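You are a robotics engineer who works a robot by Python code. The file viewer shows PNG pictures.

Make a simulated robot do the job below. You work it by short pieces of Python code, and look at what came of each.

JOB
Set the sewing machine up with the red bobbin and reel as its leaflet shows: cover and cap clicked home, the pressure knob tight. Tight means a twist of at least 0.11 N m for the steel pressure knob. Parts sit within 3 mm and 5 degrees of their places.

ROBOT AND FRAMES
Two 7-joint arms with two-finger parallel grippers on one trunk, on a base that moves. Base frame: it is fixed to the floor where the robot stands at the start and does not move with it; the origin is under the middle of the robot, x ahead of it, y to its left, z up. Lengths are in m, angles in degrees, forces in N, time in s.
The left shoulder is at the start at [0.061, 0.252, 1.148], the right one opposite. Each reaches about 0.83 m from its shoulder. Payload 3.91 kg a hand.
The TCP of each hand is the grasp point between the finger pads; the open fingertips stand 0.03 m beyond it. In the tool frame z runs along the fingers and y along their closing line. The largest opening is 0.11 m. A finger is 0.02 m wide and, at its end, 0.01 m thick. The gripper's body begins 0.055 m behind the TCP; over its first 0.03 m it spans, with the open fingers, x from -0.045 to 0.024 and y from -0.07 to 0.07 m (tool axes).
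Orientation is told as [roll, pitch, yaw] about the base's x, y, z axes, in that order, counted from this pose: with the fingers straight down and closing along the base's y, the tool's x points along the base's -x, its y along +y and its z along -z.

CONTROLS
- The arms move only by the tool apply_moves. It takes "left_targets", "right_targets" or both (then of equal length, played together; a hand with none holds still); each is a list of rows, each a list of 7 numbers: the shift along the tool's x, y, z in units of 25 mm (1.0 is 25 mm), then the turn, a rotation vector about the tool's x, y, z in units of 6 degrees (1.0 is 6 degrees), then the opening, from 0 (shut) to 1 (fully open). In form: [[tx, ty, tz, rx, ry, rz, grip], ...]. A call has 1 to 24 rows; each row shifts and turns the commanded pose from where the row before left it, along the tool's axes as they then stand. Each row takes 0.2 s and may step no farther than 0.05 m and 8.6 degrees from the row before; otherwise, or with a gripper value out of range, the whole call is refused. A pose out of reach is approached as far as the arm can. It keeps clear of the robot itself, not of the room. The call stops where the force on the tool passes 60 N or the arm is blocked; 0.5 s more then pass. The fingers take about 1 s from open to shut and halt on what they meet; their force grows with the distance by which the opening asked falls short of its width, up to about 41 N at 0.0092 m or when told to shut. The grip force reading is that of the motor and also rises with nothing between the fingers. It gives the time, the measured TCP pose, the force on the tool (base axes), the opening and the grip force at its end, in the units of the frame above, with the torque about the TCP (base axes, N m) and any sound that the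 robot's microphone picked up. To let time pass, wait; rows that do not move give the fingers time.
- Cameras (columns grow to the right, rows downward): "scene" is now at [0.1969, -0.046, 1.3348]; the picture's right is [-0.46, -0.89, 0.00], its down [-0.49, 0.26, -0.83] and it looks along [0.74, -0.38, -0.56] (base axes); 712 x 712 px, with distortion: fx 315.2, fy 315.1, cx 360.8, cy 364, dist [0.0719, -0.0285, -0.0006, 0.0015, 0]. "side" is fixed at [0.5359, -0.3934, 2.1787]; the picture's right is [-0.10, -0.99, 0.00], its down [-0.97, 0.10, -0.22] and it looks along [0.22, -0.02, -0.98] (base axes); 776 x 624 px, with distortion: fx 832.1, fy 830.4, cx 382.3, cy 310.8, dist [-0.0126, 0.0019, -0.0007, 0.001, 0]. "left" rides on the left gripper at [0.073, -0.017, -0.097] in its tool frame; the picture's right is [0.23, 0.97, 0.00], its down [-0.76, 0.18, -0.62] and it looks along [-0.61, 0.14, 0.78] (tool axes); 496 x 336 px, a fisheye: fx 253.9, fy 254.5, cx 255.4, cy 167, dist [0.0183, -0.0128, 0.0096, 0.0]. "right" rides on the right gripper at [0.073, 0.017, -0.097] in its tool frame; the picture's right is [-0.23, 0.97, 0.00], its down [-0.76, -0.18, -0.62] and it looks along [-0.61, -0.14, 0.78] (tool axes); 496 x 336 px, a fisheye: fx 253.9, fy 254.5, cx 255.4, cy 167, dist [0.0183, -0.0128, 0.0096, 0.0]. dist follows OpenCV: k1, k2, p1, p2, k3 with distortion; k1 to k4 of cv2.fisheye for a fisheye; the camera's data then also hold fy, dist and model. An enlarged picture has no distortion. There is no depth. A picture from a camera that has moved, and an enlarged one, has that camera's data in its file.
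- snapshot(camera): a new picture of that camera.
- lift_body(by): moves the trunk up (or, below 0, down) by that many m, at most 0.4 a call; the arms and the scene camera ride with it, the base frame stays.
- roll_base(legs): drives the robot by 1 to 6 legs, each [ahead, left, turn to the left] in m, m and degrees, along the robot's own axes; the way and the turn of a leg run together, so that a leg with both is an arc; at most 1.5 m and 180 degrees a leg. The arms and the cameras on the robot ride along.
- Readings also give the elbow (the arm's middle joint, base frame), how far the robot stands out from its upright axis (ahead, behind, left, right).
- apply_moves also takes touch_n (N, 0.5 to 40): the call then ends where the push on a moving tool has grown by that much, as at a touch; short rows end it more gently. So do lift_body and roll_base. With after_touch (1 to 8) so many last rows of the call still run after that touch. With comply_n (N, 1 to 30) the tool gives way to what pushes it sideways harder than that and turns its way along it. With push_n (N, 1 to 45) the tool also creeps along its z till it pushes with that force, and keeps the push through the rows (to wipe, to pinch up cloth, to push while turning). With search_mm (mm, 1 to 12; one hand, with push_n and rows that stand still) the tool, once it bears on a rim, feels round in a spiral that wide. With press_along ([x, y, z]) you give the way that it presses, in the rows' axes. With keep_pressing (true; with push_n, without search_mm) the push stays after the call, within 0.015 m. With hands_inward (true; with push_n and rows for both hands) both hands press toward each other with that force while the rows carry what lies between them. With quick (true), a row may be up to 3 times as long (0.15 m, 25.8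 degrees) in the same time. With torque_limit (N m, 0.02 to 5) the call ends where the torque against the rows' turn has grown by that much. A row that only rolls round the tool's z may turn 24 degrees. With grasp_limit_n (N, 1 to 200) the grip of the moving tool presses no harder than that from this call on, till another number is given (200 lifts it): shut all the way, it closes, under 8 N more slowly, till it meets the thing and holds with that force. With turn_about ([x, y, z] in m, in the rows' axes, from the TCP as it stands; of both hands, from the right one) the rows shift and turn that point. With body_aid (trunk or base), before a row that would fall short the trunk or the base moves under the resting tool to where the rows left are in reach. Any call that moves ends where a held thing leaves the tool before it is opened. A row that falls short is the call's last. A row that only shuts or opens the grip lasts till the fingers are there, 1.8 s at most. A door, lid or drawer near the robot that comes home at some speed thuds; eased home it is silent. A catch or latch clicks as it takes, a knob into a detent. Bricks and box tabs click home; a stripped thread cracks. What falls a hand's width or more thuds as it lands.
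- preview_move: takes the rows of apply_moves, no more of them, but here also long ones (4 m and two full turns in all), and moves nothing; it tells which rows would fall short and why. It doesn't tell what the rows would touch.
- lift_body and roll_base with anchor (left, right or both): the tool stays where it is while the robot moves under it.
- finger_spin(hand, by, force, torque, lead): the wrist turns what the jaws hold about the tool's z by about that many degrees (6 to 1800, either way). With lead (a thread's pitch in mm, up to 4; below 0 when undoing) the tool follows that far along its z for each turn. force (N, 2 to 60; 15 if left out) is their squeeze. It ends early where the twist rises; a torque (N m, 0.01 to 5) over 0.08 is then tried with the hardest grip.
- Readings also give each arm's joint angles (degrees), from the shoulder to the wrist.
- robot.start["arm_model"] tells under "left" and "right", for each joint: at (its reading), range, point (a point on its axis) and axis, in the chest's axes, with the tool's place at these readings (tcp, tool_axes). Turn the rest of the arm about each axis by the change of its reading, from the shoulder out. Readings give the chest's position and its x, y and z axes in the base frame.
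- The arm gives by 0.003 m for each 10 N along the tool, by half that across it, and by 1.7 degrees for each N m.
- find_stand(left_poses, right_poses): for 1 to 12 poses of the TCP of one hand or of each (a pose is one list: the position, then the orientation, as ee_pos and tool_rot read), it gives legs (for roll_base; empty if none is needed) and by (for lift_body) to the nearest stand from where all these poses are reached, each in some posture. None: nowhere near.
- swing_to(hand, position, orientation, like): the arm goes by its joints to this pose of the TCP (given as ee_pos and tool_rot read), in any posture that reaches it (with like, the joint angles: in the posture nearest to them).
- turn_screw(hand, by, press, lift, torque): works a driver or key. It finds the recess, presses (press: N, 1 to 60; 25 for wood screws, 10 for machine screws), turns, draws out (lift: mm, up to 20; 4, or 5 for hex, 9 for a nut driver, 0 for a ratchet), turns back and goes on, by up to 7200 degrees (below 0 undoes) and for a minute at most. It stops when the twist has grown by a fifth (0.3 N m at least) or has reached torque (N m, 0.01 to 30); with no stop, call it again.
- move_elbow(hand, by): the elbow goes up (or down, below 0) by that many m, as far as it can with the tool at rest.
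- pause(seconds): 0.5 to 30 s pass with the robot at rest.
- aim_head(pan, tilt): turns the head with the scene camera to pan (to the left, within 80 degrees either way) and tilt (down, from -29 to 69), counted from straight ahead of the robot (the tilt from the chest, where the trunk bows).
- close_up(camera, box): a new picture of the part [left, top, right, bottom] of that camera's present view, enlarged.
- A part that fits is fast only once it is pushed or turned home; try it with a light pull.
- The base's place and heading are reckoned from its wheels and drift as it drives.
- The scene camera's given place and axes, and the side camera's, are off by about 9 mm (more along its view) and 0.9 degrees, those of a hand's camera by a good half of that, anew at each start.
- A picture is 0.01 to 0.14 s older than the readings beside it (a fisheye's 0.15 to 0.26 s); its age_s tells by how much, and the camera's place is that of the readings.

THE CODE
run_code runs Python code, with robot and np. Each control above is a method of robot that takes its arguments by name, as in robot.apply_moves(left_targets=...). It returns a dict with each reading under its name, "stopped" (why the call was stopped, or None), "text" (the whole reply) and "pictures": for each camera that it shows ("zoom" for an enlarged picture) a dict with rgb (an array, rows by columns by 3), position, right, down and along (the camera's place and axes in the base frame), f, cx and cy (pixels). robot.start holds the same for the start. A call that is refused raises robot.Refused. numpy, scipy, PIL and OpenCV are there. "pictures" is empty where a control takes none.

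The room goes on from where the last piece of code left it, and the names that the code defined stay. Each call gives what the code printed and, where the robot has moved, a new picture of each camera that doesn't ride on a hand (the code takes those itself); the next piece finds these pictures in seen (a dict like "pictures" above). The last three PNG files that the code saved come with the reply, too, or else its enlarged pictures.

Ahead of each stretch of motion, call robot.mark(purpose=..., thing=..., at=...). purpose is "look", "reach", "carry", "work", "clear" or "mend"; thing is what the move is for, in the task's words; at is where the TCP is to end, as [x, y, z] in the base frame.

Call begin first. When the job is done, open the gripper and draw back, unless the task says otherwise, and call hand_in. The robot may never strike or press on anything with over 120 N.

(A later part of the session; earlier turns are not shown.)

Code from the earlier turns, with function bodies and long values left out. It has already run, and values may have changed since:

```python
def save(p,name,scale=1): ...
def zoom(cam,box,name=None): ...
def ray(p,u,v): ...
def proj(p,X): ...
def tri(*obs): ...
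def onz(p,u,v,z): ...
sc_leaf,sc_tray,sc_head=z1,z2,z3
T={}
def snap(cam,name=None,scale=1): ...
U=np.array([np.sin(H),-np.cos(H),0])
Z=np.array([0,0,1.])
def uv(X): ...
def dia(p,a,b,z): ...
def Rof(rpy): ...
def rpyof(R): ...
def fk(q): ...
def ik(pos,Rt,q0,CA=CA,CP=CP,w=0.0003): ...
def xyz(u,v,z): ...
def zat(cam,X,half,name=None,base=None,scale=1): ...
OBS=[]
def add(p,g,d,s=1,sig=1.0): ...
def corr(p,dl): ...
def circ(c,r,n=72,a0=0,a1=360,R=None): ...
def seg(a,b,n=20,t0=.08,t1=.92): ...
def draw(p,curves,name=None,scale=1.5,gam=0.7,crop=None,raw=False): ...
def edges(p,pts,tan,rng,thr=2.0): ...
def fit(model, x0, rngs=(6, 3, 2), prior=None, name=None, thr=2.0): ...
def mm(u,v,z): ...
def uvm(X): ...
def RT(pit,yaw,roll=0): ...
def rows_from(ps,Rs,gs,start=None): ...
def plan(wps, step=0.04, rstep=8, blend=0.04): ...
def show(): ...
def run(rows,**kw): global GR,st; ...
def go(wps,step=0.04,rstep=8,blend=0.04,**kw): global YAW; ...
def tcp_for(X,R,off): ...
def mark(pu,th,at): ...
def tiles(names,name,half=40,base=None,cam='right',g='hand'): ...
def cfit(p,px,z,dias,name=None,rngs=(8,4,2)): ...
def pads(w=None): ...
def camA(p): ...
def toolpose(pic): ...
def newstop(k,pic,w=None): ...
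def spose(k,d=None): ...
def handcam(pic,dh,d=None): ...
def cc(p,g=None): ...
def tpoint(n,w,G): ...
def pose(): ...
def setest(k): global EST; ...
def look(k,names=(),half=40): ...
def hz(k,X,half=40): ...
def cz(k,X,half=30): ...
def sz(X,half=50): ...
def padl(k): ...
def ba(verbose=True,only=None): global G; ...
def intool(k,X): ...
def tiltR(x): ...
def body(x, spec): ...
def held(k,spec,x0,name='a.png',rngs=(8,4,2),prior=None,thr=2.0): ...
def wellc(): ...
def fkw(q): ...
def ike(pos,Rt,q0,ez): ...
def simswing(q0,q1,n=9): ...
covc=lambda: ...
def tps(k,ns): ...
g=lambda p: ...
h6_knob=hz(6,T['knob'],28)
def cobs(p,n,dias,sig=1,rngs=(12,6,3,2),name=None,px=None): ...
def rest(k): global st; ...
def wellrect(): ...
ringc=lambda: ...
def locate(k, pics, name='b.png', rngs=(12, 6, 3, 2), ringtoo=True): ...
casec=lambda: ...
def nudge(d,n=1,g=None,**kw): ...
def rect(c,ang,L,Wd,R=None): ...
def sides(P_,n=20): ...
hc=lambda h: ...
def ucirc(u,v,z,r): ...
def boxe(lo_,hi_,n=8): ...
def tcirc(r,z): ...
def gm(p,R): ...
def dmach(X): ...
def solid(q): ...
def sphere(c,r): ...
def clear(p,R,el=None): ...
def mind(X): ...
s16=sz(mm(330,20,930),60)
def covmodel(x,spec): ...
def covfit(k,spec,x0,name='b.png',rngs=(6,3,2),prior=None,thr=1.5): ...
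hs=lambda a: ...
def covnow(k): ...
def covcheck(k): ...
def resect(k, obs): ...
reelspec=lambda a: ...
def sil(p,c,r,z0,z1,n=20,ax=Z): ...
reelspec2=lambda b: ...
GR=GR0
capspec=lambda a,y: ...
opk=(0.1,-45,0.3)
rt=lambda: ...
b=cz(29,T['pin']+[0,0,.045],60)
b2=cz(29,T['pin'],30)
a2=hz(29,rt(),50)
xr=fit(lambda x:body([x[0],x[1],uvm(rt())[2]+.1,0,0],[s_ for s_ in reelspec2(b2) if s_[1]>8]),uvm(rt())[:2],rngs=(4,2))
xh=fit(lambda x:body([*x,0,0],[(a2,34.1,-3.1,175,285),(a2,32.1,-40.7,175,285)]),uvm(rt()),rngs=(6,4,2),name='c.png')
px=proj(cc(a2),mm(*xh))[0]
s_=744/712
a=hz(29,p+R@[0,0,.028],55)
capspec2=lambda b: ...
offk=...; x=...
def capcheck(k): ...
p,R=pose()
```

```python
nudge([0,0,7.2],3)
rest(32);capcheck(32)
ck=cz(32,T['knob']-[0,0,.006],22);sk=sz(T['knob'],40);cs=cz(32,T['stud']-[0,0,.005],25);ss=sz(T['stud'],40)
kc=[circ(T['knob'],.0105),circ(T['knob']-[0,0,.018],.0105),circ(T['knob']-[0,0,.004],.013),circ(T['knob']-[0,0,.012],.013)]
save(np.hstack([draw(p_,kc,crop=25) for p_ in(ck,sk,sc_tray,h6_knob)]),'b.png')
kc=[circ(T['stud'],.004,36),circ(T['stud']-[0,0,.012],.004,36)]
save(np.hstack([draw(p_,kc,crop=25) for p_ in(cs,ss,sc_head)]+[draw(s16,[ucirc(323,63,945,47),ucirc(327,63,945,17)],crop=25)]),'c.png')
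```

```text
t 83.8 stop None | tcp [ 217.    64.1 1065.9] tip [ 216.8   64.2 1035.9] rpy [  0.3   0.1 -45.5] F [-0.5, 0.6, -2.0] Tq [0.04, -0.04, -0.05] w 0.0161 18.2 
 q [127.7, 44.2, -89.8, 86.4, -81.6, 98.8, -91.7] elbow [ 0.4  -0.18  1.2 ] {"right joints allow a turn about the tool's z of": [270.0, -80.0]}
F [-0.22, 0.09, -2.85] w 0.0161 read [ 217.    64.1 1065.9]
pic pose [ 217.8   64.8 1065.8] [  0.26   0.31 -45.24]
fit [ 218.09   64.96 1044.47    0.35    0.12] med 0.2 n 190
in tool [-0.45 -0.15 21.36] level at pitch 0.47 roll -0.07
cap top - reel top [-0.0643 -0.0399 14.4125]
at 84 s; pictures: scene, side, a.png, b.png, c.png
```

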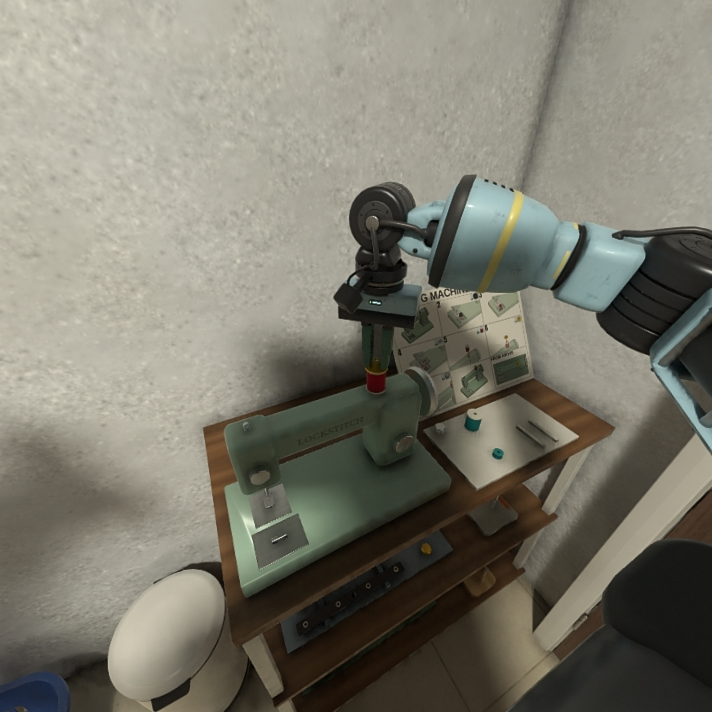

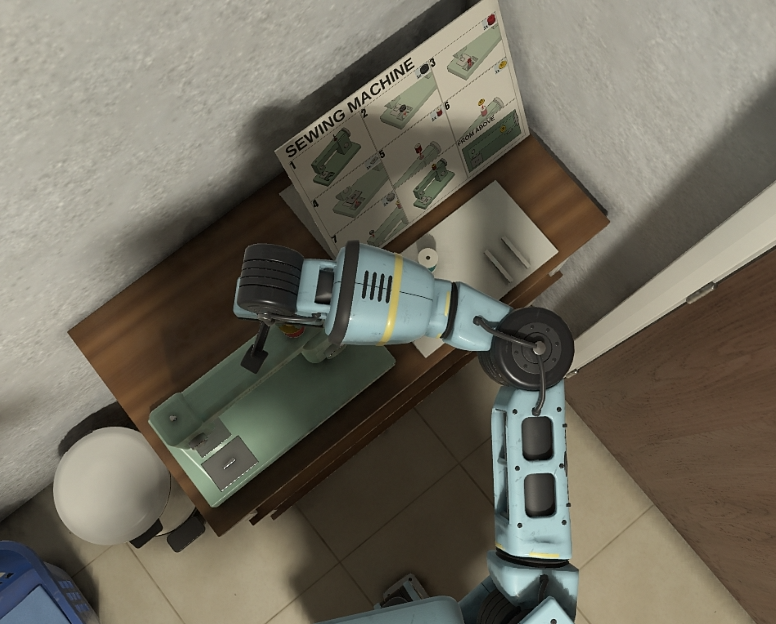

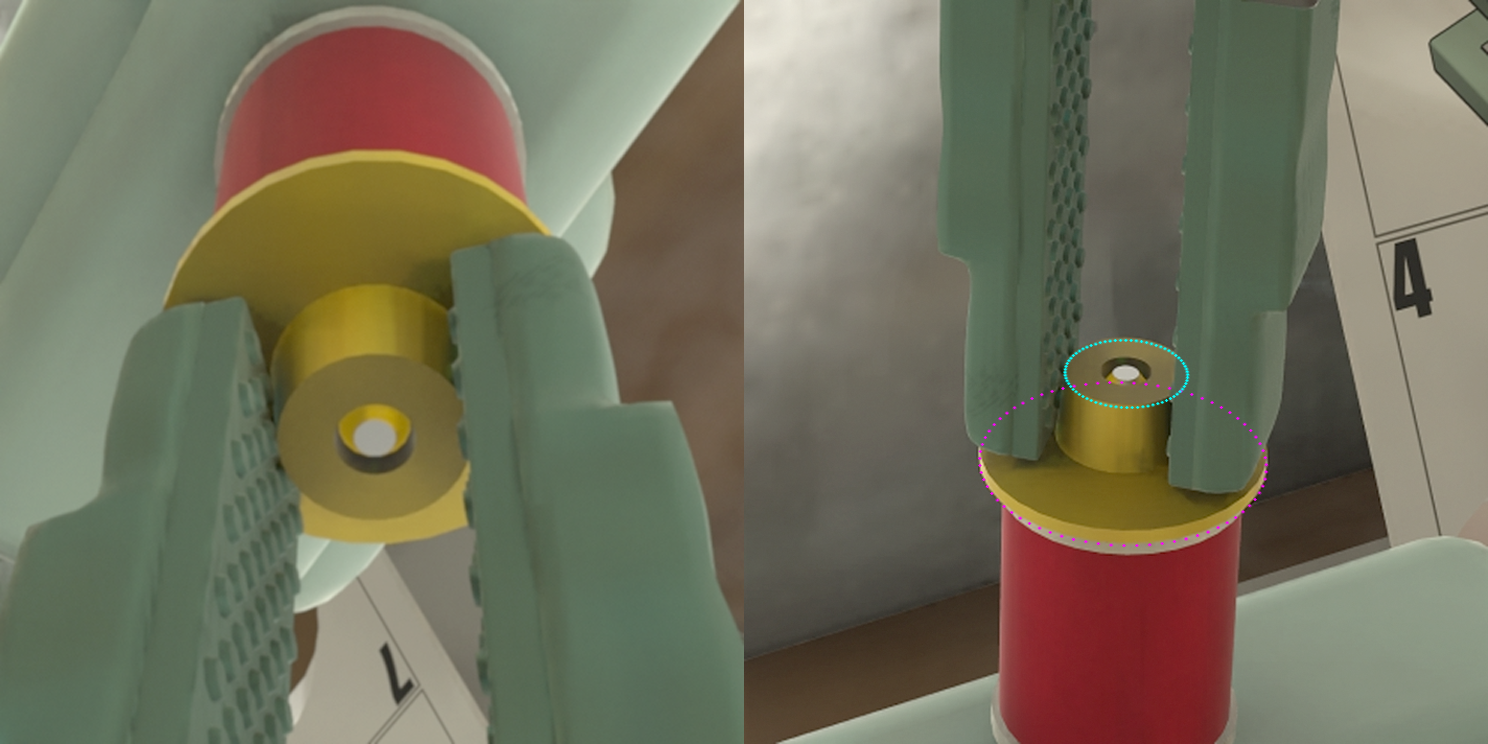

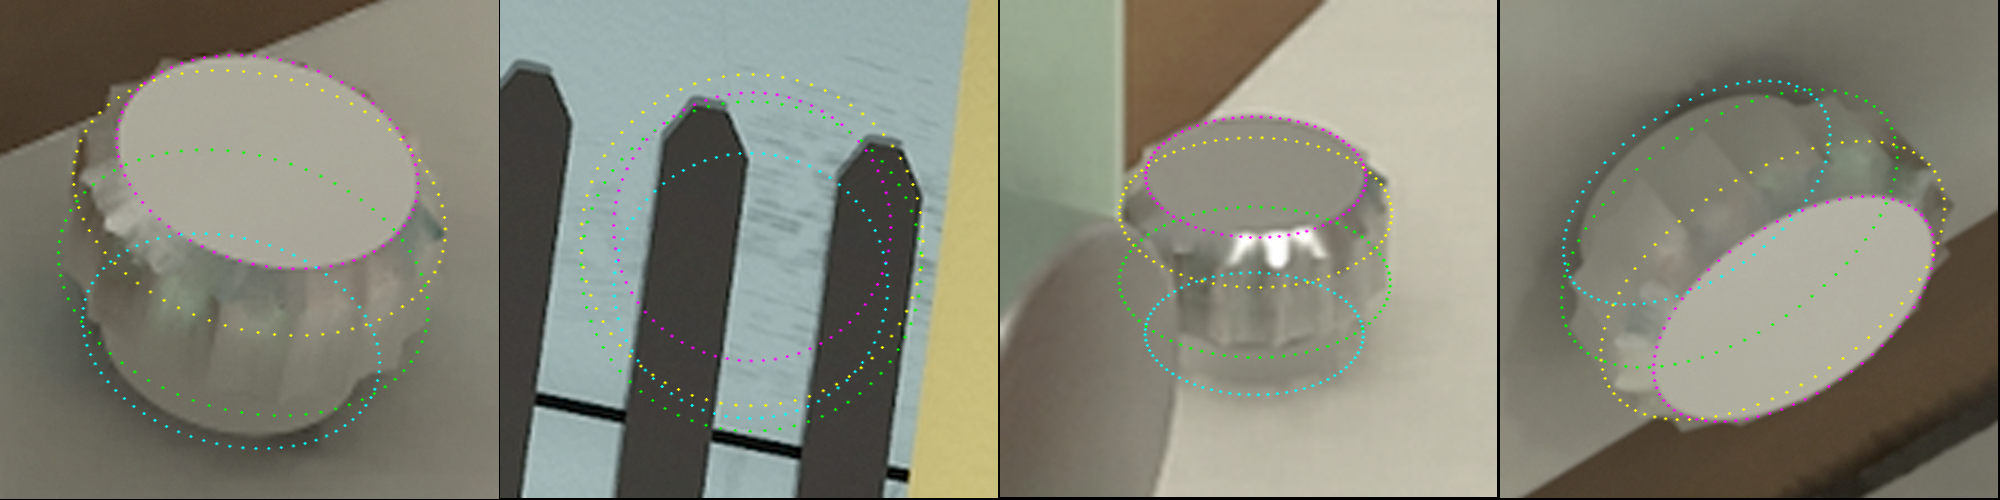

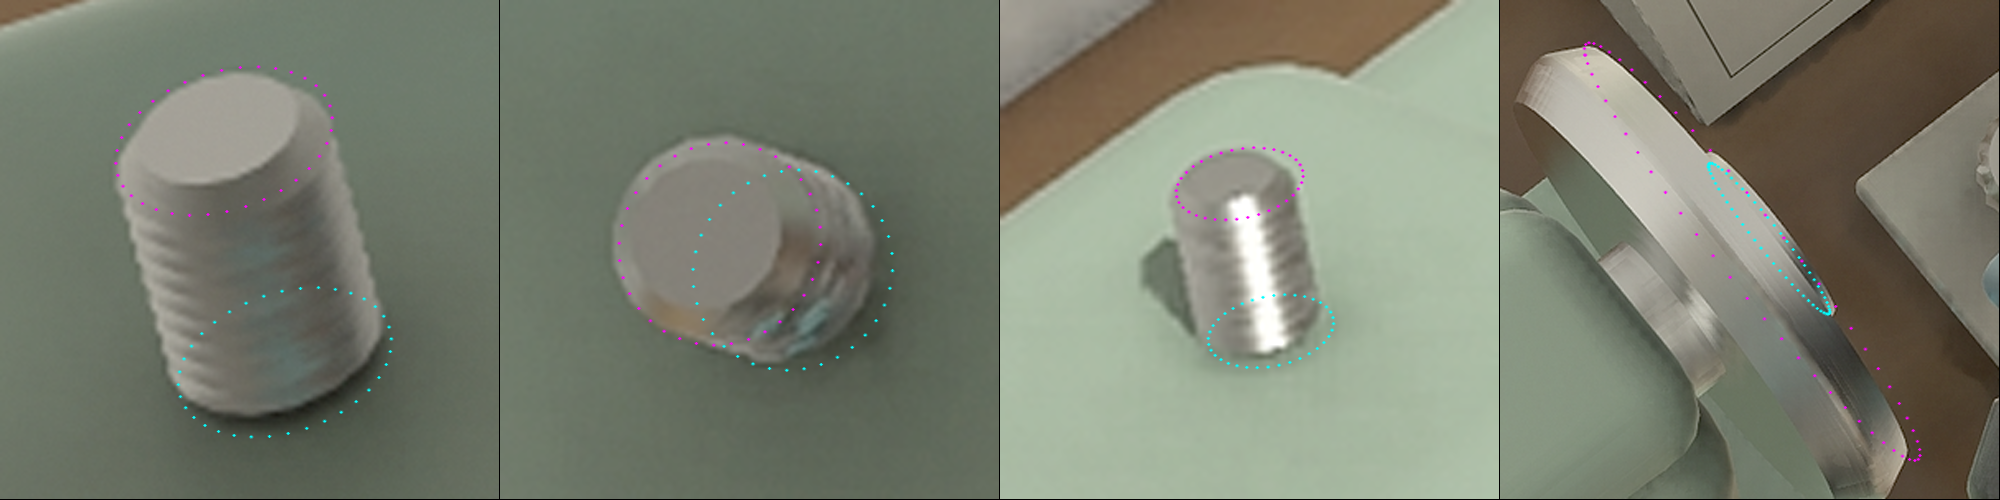

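```python
OBS[:]=[o_ for o_ in OBS if o_[2]!='stud']
for p_ in(cs,ss): cobs(p_,'stud',[6],rngs=(4,2,1.5),px=proj(cc(p_),T['stud']+[0,0,.0006]-U*.0003)[0])
p,R=pose();okn=(0,-4);gk=tcp_for(T['knob']-[0,0,.0125],RT(*okn),[0,0,30]);hk=gk+[0,0,.03]+U*.003
GR0=GR;GR=.034
wp=[(p+[0,0,.04],opk,.036),(mm(420,55,1090),okn,.044),(hk+[0,0,.07]+U*.012,okn,.044),(hk,okn,.044)]
rows,X=plan(wp+[(gk,okn,.04)],blend=.035);GR=GR0;pv=robot.preview_move(right_targets=rows[:24])['text'];print(len(rows),mind(X),pv)
print(np.array([uvm(x[:3]) for x in X]).round(0)[:3])
if pv.startswith('every') and min(mind(X))>=12:
    mark('clear','cap',p+[0,0,.04]);nudge([0,0,-.5],g=.034)
    mark('reach','pressure knob',gk)
    go(wp,blend=.035);print(uvm(hk));rest(33)
    a=hz(33,T['knob'],60);b=cz(33,T['knob']+[0,0,.05],55)
    save(np.hstack([draw(a,padl(33)+[circ(T['knob'],.0105)],scale=1.5),draw(b,padl(33)+[circ(T['knob'],.0105),tps(33,['s1','s2','s3','s4'])],scale=744/712)]),'a.png')
```

```text
fit [  4.19  68.37 999.51] med 0.24 n 67
fit [  20.15   40.4  1121.17] med 0.39 n 49
14 [146, 164, 163, 160, 156, 153, 133, 98, 64, 37, 30, 25, 19, 17] every row is in reach
[[ 217.   64. 1085.]
 [ 244.   63. 1103.]
 [ 281.   61. 1101.]]
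t 84.9 stop None | tcp [ 217.6   63.2 1067.7] tip [ 217.4   63.3 1037.7] rpy [  0.4   0.2 -45.4] F [0.1, -0.2, 0.3] Tq [0.01, 0.02, 0.0] w 0.034 0.0 
 q [127.8, 44.2, -89.7, 86.3, -81.6, 98.9, -91.8] elbow [ 0.4  -0.18  1.2 ] {"right joints allow a turn about the tool's z of": [270.0, -80.0]}
t 87.9 stop None | tcp [401.1  70.8 851.8] tip [401.2  70.6 821.8] rpy [-0.1  0.4 -3.7] F [-0.6, -0.9, 0.8] Tq [0.02, -0.03, 0.02] w 0.0451 0.1 
 q [107.5, 56.0, -96.0, 71.2, -90.3, 76.8, -160.8] elbow [ 0.45 -0.23  1.12] {"right joints allow a turn about the tool's z of": [330.0, -10.0]}
[400.5435  71.2045 852.8882]
F [-0.33, -0.38, 0.08] w 0.0451 read [401.3  70.6 851.8]
pic pose [400.6  70.9 850.2] [-0.23  0.43 -3.64]
at 88 s; pictures: scene, side, a.png
```

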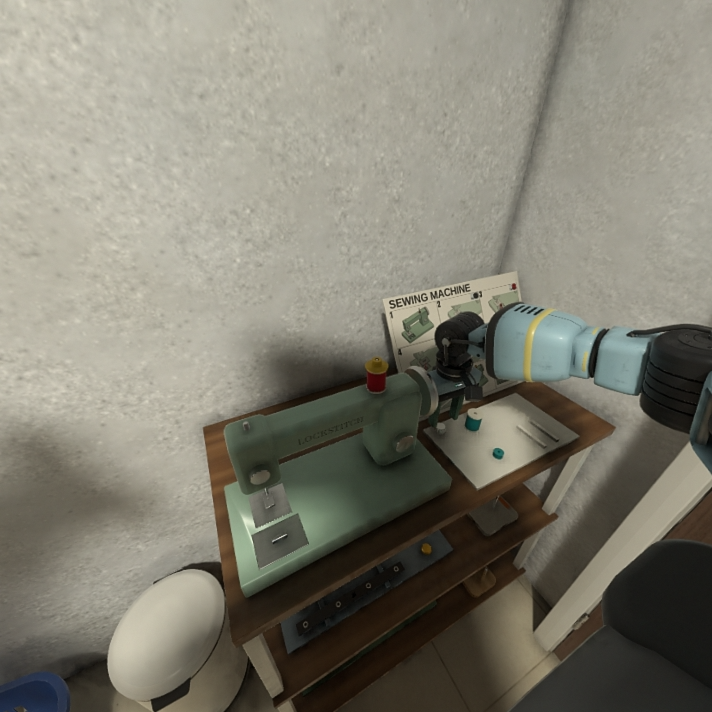

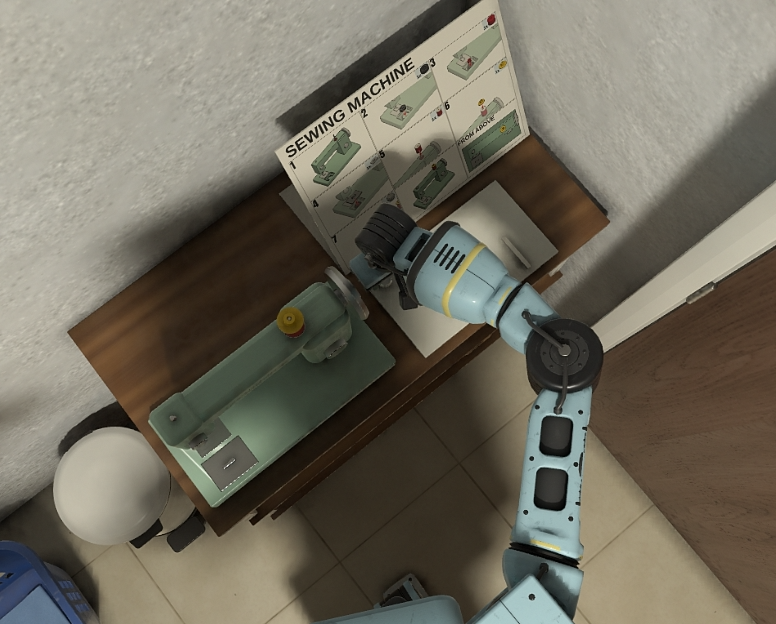

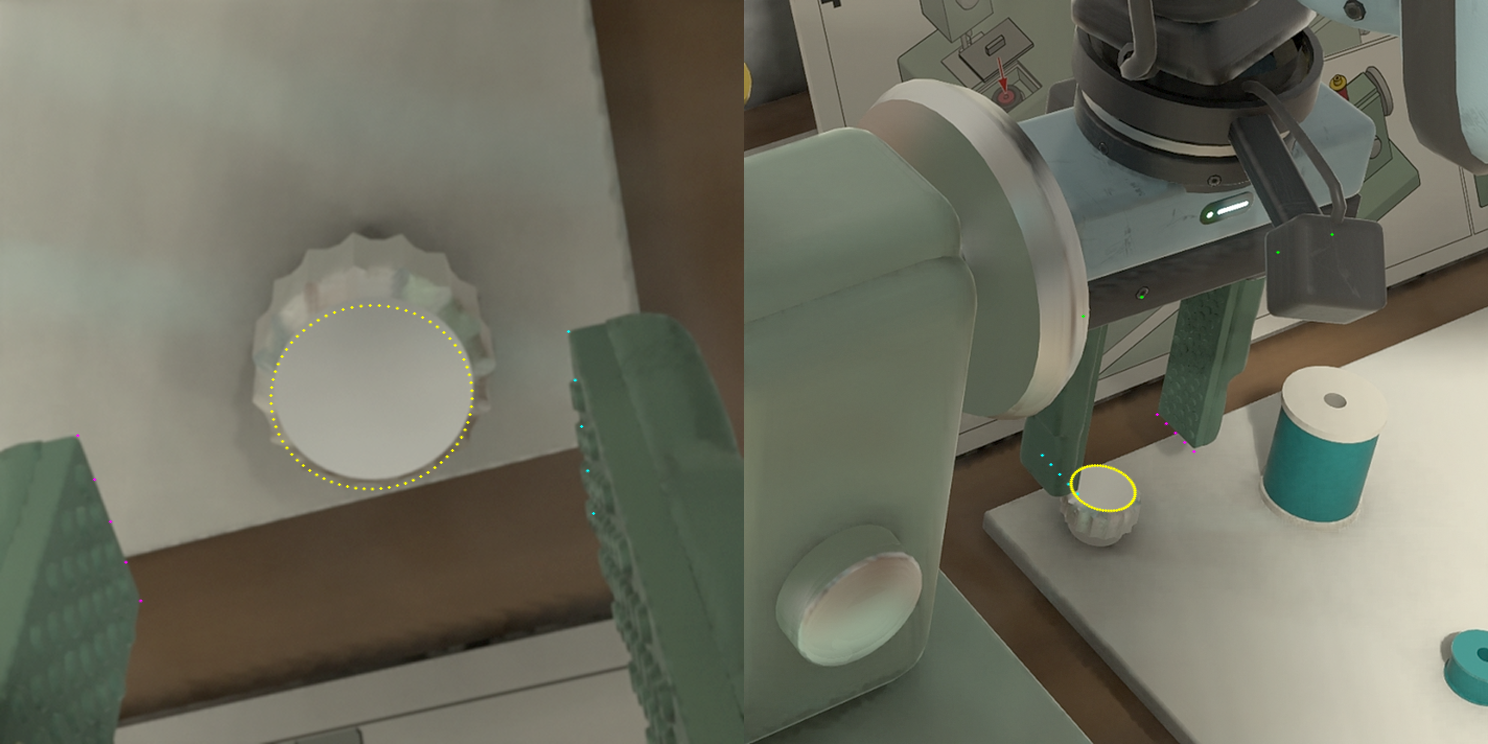

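```python
ak=hz(33,T['knob'],28);i1=cobs(ak,'knob',[21],px=proj(cc(ak),onz(cc(a),373/1.5,392/1.5,T['knob'][2]))[0],rngs=(6,3,2));i2=cobs(ck,'knob',[21],rngs=(3,2))
add(a,'hand',{'@33:mp':(77,435),'@33:mm':(141,601),'@33:pp':(569,330)},1.5,.8)
add(b,'sc1',{'@33:s2':(1142.5-744,293),'@33:mp':(1195-744,448),'@33:mm':(1158-744,411),'tealreel':(1335.5-744,400.5)},744/712,1)
ba(False,only=['knob','stud']);save(np.hstack([i1,i2]),'b.png')
setest(33);gk=tcp_for(T['knob']-[0,0,.0125],RT(*okn),[0,0,30])
go([(gk+[0,0,.012],okn,.04),(gk,okn,.039)],step=.014,blend=.008);print(uvm(gk))
rest(34);a=hz(34,T['knob'],40);b=cz(34,T['knob']+[0,0,.035],40)
x,offn,axn=held(34,[(a,21,0,0,360)],[*uvm(T['knob']),0,0],name=None,rngs=(12,6,3,2),prior=lambda x:x[3:]/.1)
save(np.hstack([draw(a,padl(34)+[circ(mm(*x[:3]),.0105)],scale=1.5),draw(b,padl(34)+[circ(T['knob'],.0105),tps(34,['s1','s2','s3','s4'])],scale=744/712)]),'a.png')
```

```text
fit [397.3   71.23 803.34] med 0.22 n 69
fit [400.91  74.33 800.98] med 0.23 n 70
rms 0.5360623019655555
stop 31 [-0.   0.   0.   0.   0.  -0.  16.1] [ 217.1   64.3 1065.5] [  0.56   0.11 -45.27]
stop 32 [-0.   0.   0.  -0.  -0.  -0.  16.1] [ 217.8   64.8 1065.8] [  0.26   0.31 -45.24]
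stop 33 [ 0.46 -0.13  1.02  0.03 -0.02 -0.   45.18] [401.   71.2 851.2] [-0.22  0.4  -3.64]
knob [397.5  71.2 805.3] [0.4 0.3 0.4]
stud [  4.1  67.9 999.9] [0.6 0.5 0.6]
t 89.6 stop None | tcp [398.5  71.9 823.8] tip [398.5  72.  793.8] rpy [ 0.  -0.2 -4.1] F [0.1, -0.1, 0.1] Tq [-0.01, 0.03, 0.0] w 0.0388 0.1 
 q [104.5, 54.9, -96.1, 69.9, -90.9, 73.1, -160.3] elbow [ 0.45 -0.22  1.11] {"right joints allow a turn about the tool's z of": [330.0, -10.0]}
[397.5358  71.1622 822.7781]
F [-0.09, 0.19, 0.01] w 0.0388 read [398.5  71.9 823.7]
pic pose [397.5  71.1 823.1] [ 0.07 -0.09 -4.11]
fit [397.96  70.51 804.13  -0.02  -0.01] med 0.04 n 122
in tool [ 0.57 -0.49 18.97] level at pitch -0.11 roll 0.08
at 90 s; pictures: scene, side, b.png, a.png
```

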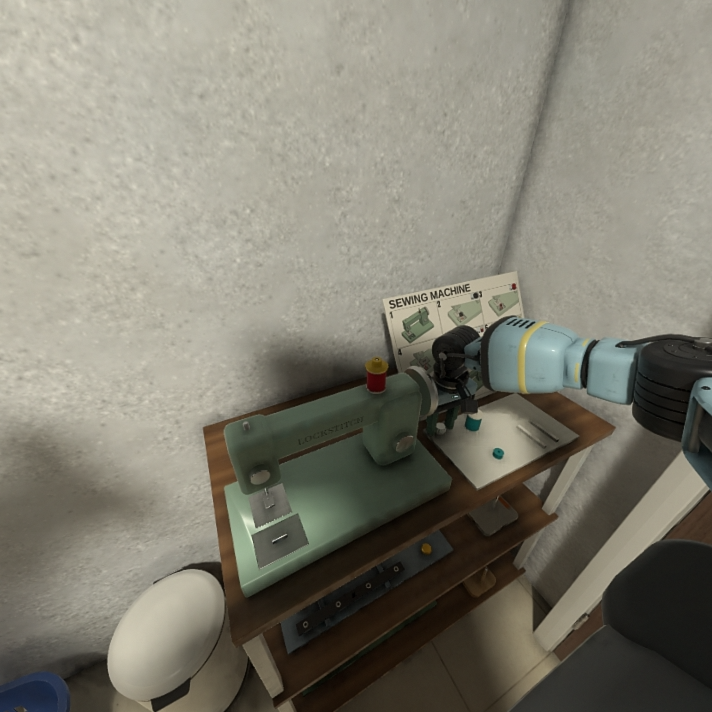

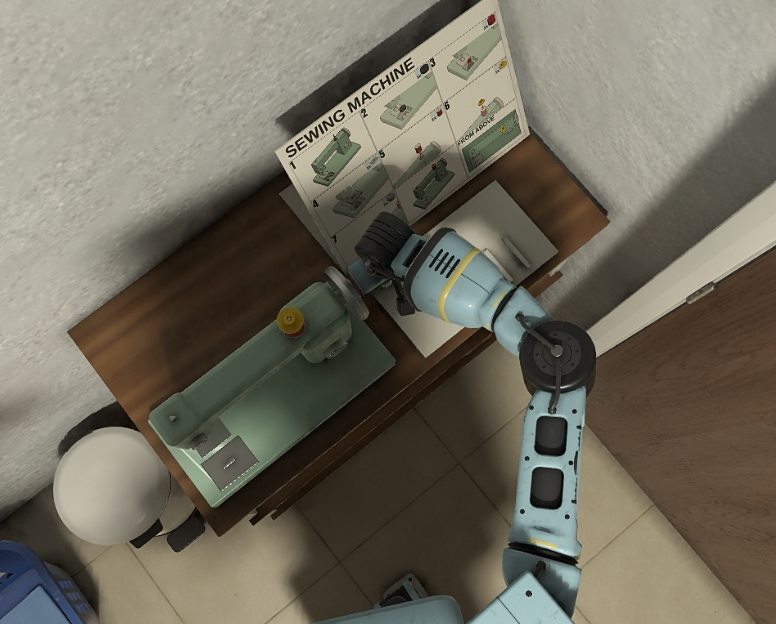

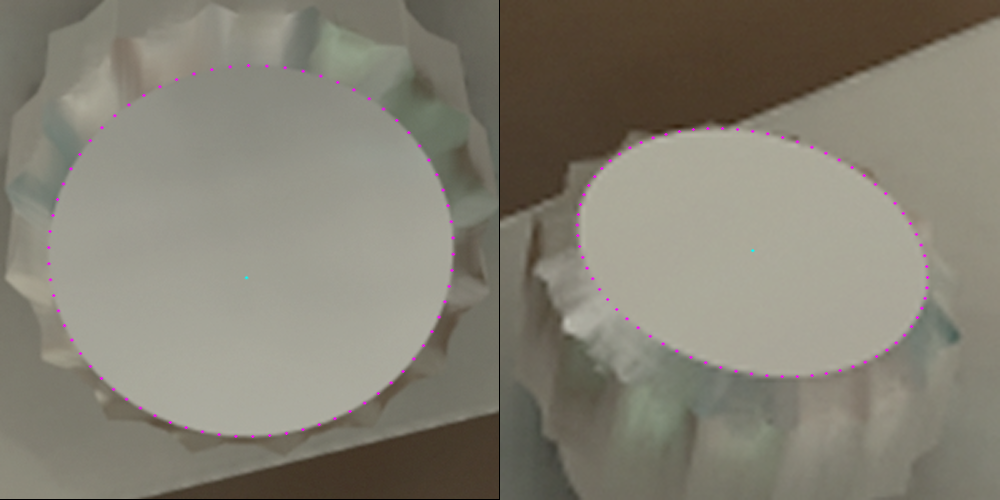

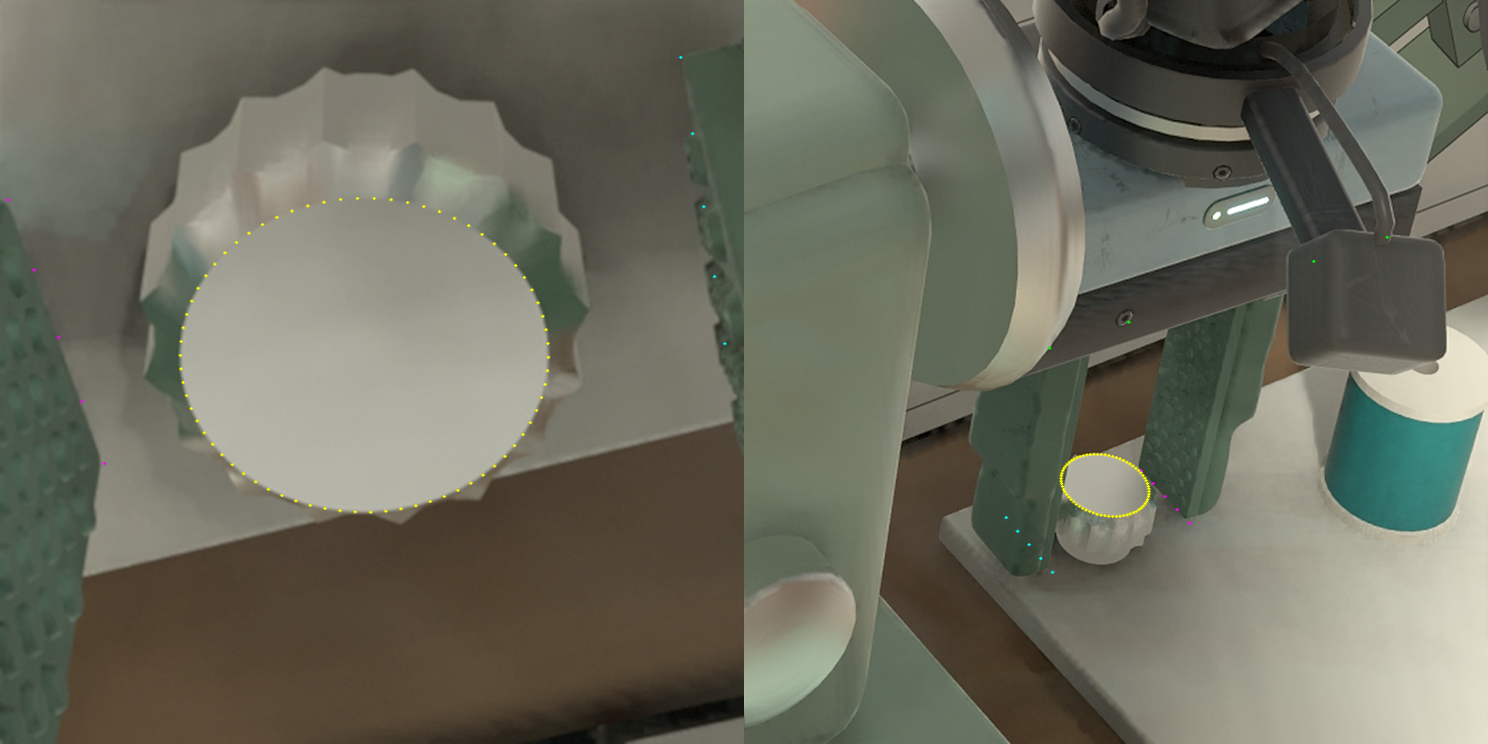

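```python
x,offn,axn=held(34,[(a,20.8,0,0,360)],[*uvm(T['knob']),0,0],name=None,rngs=(12,6,3,2),prior=lambda x:x[3:]/.1)
run([[float(offn[0]/25),float(offn[1]/25),0.4/25,0,0,0,.034/.11],[0,0,0,0,0,0,0]],grasp_limit_n=25)
look(35);a=hz(35,T['knob'],45);b=cz(35,T['knob']+[0,0,.035],40)
x,offn,axn=held(35,[(a,20.8,0,0,360)],[*uvm(T['knob']),0,0],name=None,rngs=(12,6,3,2))
save(np.hstack([draw(a,padl(35)+[circ(mm(*x[:3]),.0104)],scale=1.5),draw(b,padl(35)+[circ(T['knob'],.0104),tps(35,['s1','s2','s3','s4'])],scale=744/712)]),'a.png')
kb=fit(lambda x:body([*uvm(T['knob']),0,0],[(ck,x[0],x[1],170,270),(h6_knob,x[0],x[1],230,320)]),[20.8,-16.5],rngs=(4,2),thr=1,name='b.png',prior=lambda x:(x[0]-20.8)/1)
```

```text
fit [397.76  69.87 805.19  -0.02  -0.01] med 0.04 n 122
in tool [ 1.22 -0.34 17.9 ] level at pitch -0.11 roll 0.08
t 91.1 stop None | tcp [397.8  70.4 823.8] tip [397.7  70.5 793.8] rpy [ 0.1 -0.3 -4.3] F [-0.9, 0.0, 0.6] Tq [0.06, 0.0, 0.01] w 0.0236 22.5 
 q [104.4, 55.2, -96.1, 70.5, -91.0, 73.0, -159.9] elbow [ 0.45 -0.22  1.1 ] {"right joints allow a turn about the tool's z of": [330.0, -10.0]}
pic pose [397.5  70.2 823.8] [ 0.01 -0.23 -4.24]
fit [397.46  70.56 806.68  -0.34  -0.07] med 0.23 n 71
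in tool [-0.24  0.07 17.11] level at pitch -0.56 roll 0.10
fit [ 19.13 -17.54] med 0.33 n 63
at 91 s; pictures: scene, side, a.png, b.png
```

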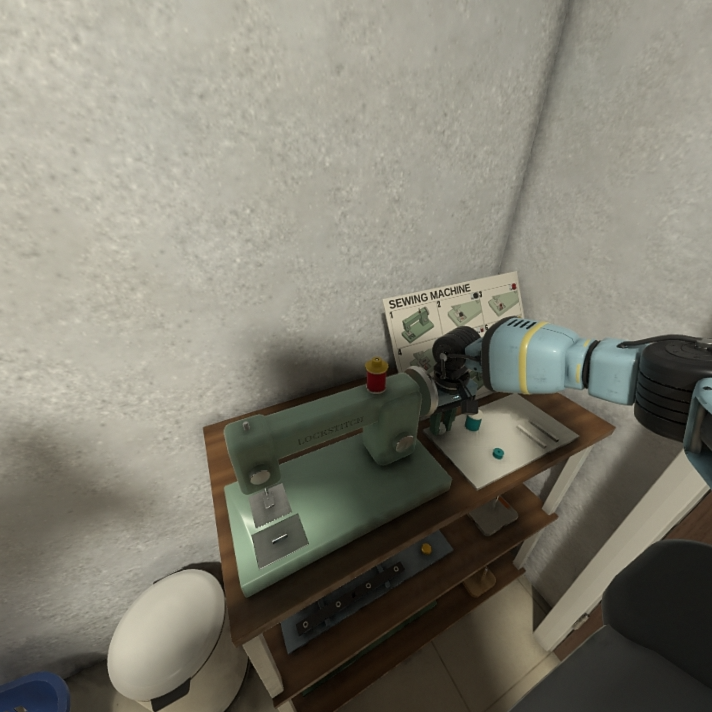

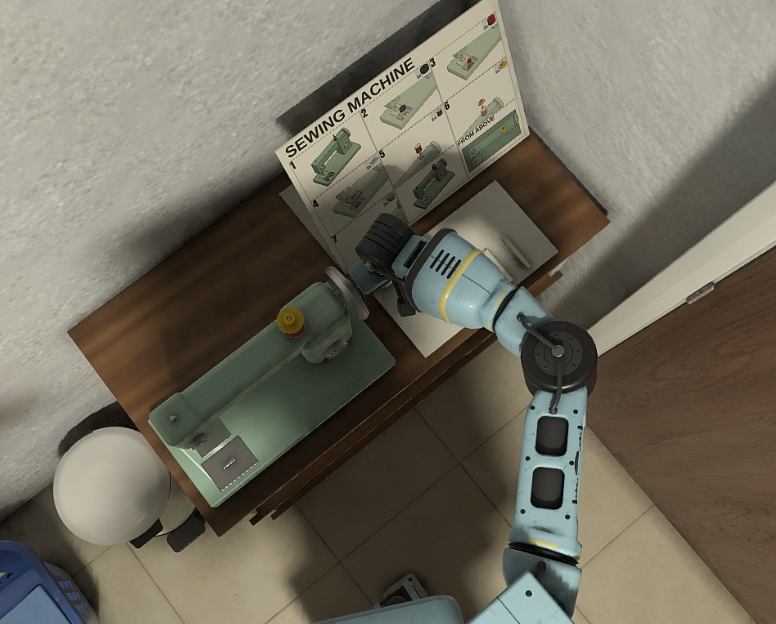

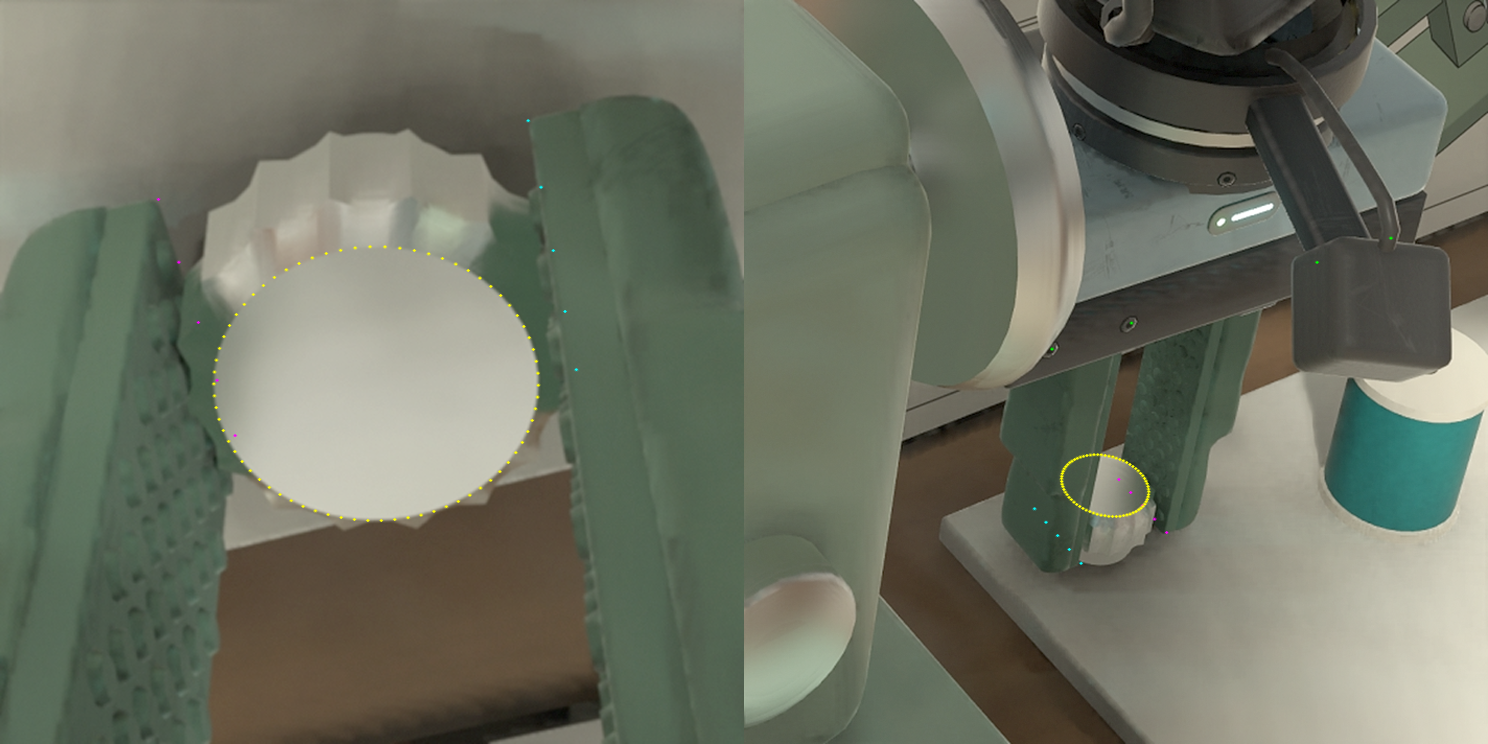

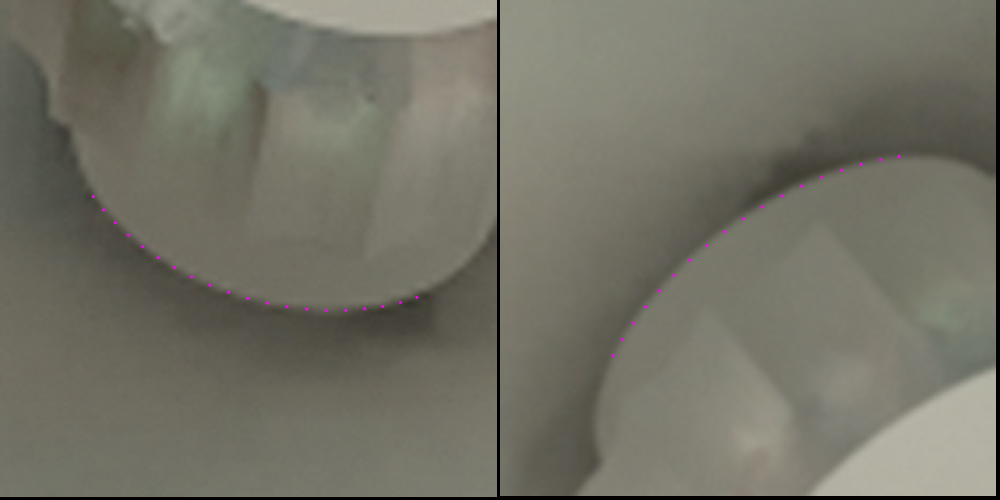

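```python
p,R=pose();ost=(-0.2,35);offn=np.array([-.3,0,17.4]);hs2=tcp_for(T['stud']+[0,0,.0175+.017],RT(*ost),offn)
wp=[(p+[0,0,.06]+U*.012,okn,0),(mm(405,10,1065),okn,0),(mm(220,-15,1100),(0,15),0),(hs2+[0,0,.03]+U*.012,ost,0),(hs2,ost,0)]
rows,X=plan(wp,blend=.06);pv=robot.preview_move(right_targets=rows[:24])['text'];print(len(rows),mind(X),pv)
if pv.startswith('every') and min(mind(X))>=15:
    mark('carry','pressure knob',hs2-[0,0,.02])
    go(wp,blend=.06);print(uvm(hs2));rest(36)
    a=hz(36,T['stud']+[0,0,.015],55);b=cz(36,T['stud']+[0,0,.055],70)
    save(np.hstack([draw(a,padl(36)+[circ(T['stud'],.004,24),circ(T['stud']-[0,0,.012],.004,24)],scale=1.5),draw(b,padl(36)+[circ(T['stud'],.003,24),tps(36,['s1','s2','s3','s4'])],scale=744/712)]),'a.png')
```

```text
18 [21, 27, 28, 35, 63, 96, 123, 138, 145, 152, 160, 162, 159, 156, 153, 148, 135, 117] every row is in reach
t 95.1 stop None | tcp [   3.4   66.8 1050.3] tip [   3.5   66.9 1020.3] rpy [-0.2  0.1 35.3] F [0.0, -0.6, -0.1] Tq [0.0, -0.01, -0.01] w 0.0236 22.2 
 q [125.1, 15.8, -88.3, 76.0, -82.3, 96.3, -154.5] elbow [ 0.26 -0.11  1.2 ] {"right joints allow a turn about the tool's z of": [330.0, -10.0]}
[   4.2589   67.5588 1051.8001]
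F [-0.28, -0.04, -0.29] w 0.0236 read [   3.5   66.6 1050.5]
pic pose [   2.8   68.1 1050. ] [-0.18  0.1  35.37]
at 96 s; pictures: scene, side, a.png
```

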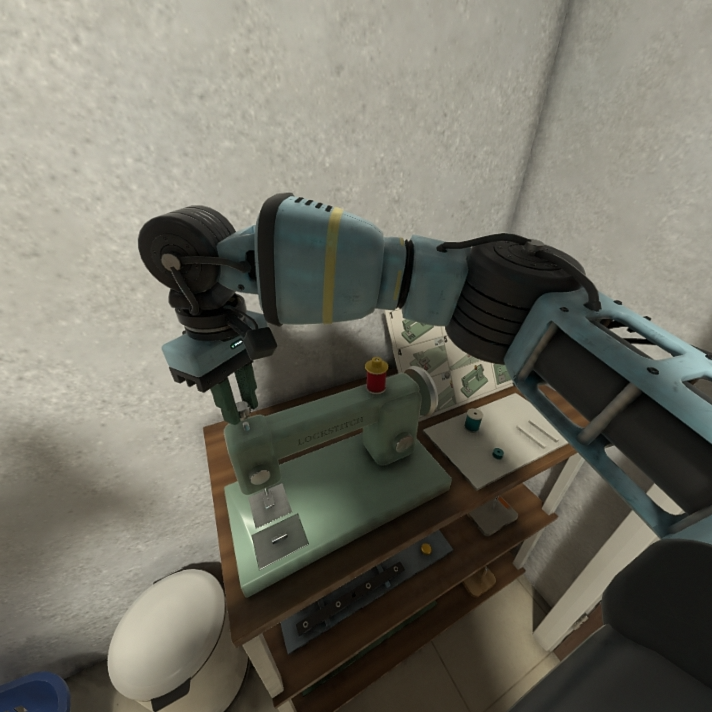

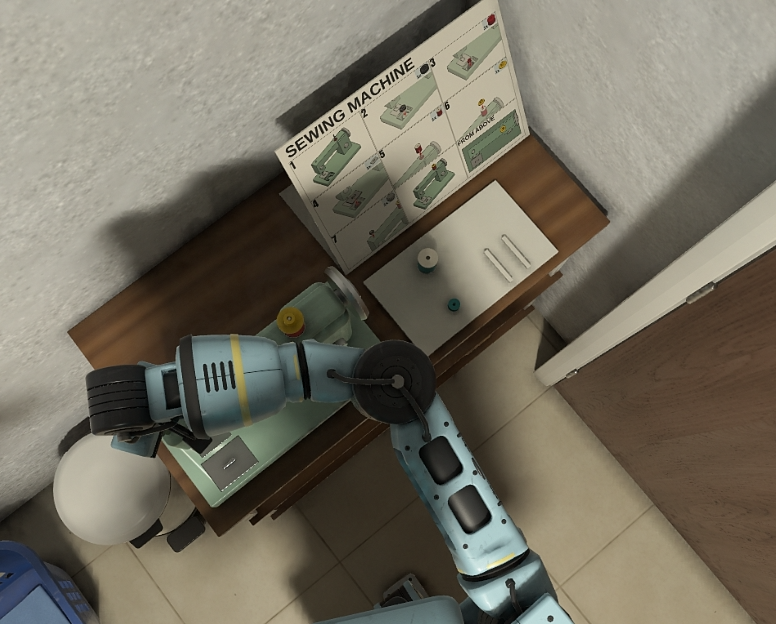

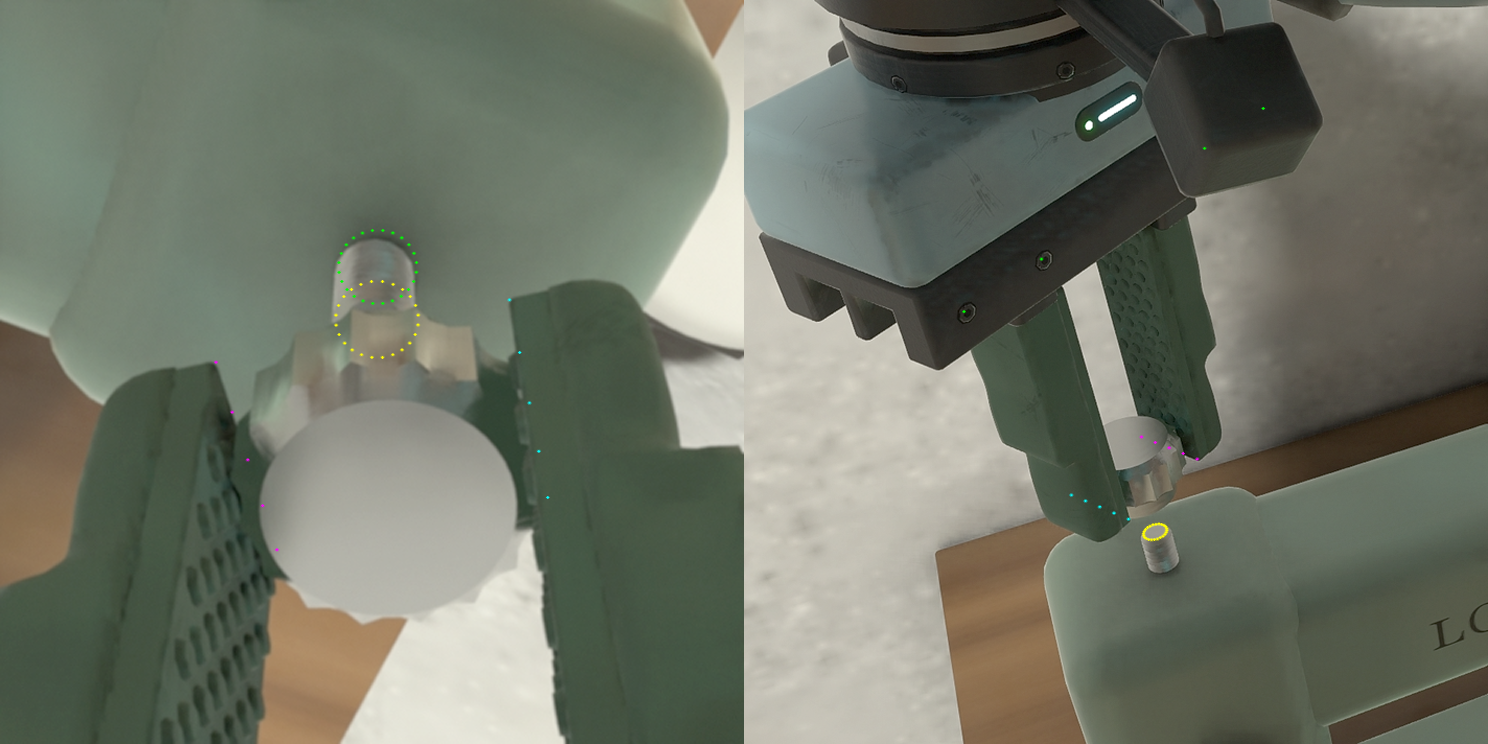

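```python
sb=fit(lambda x:[(cs,circ(T['stud']+[0,0,x[0]/1000],.004,30,190,330)),(sc_head,circ(T['stud']+[0,0,x[0]/1000],.004,30,150,290))],[-11.3],rngs=(4,2))
T['studb']=T['stud']+[0,0,sb[0]/1000]
a2=hz(36,T['stud']-[0,0,.005],22);b2=cz(36,T['stud']+[0,0,.015],28)
xh=fit(lambda x:[(a2,circ(mm(x[0],x[1],uvm(T['studb'])[2]),.004,30,225,360))]+sil(a2,mm(x[0],x[1],uvm(T['studb'])[2]),4,1,8,15),uvm(T['studb'])[:2],rngs=(16,8,4,2),name='c.png');px=proj(cc(a2),mm(*xh,uvm(T['studb'])[2]))[0]
resect(36,[(a2,'studb',*px,1),(b,'@s1',966.5-744,313,s_),(b,'@s2',1044-744,260.5,s_),(b,'@pp',1130-744,520,s_),(b,'@mp',1200-744,461,s_)])
p,R=spose(36);a3=hz(36,p+R@offn/1000,45)
x,offn,axn=held(36,[(a3,20.8,0,0,360),(b2,20.8,0,-110,110)],[*uvm(p+R@offn/1000),0,0],name='b.png',rngs=(5,3,2))
print('stud',uvm(T['stud']),'bottom - stud',uvm(mm(*x[:3])-tiltR(x)@Z*.0175)-uvm(T['stud']),'axis',uvm(p+R@[0,0,.035])-uvm(T['stud']))
```

```text
fit [-11.44] med 0.49 n 56
fit [ 4.02 68.71] med 0.37 n 60
d [-0.59 -0.67 -0.05  0.12  0.05  0.02] res [ 0.8  0.3 -0.3  0.1 -0.3 -0.1 -0.6  0.6 -1.7 -0.5 -0.7 -0.7 -0.1  1.2  0.5  0.2] tool [   3.0456   67.2589 1049.9762]
fit [   2.74   67.77 1032.3     0.29   -0.52] med 0.41 n 111
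in tool [-0.6  -0.02 17.67] level at pitch -0.07 roll 0.50
stud [  4.052   67.8543 999.9012] bottom - stud [-1.1543  0.0073 14.9015] axis [-0.9586 -0.5641 15.0751]
at 96 s; pictures: c.png, b.png
```

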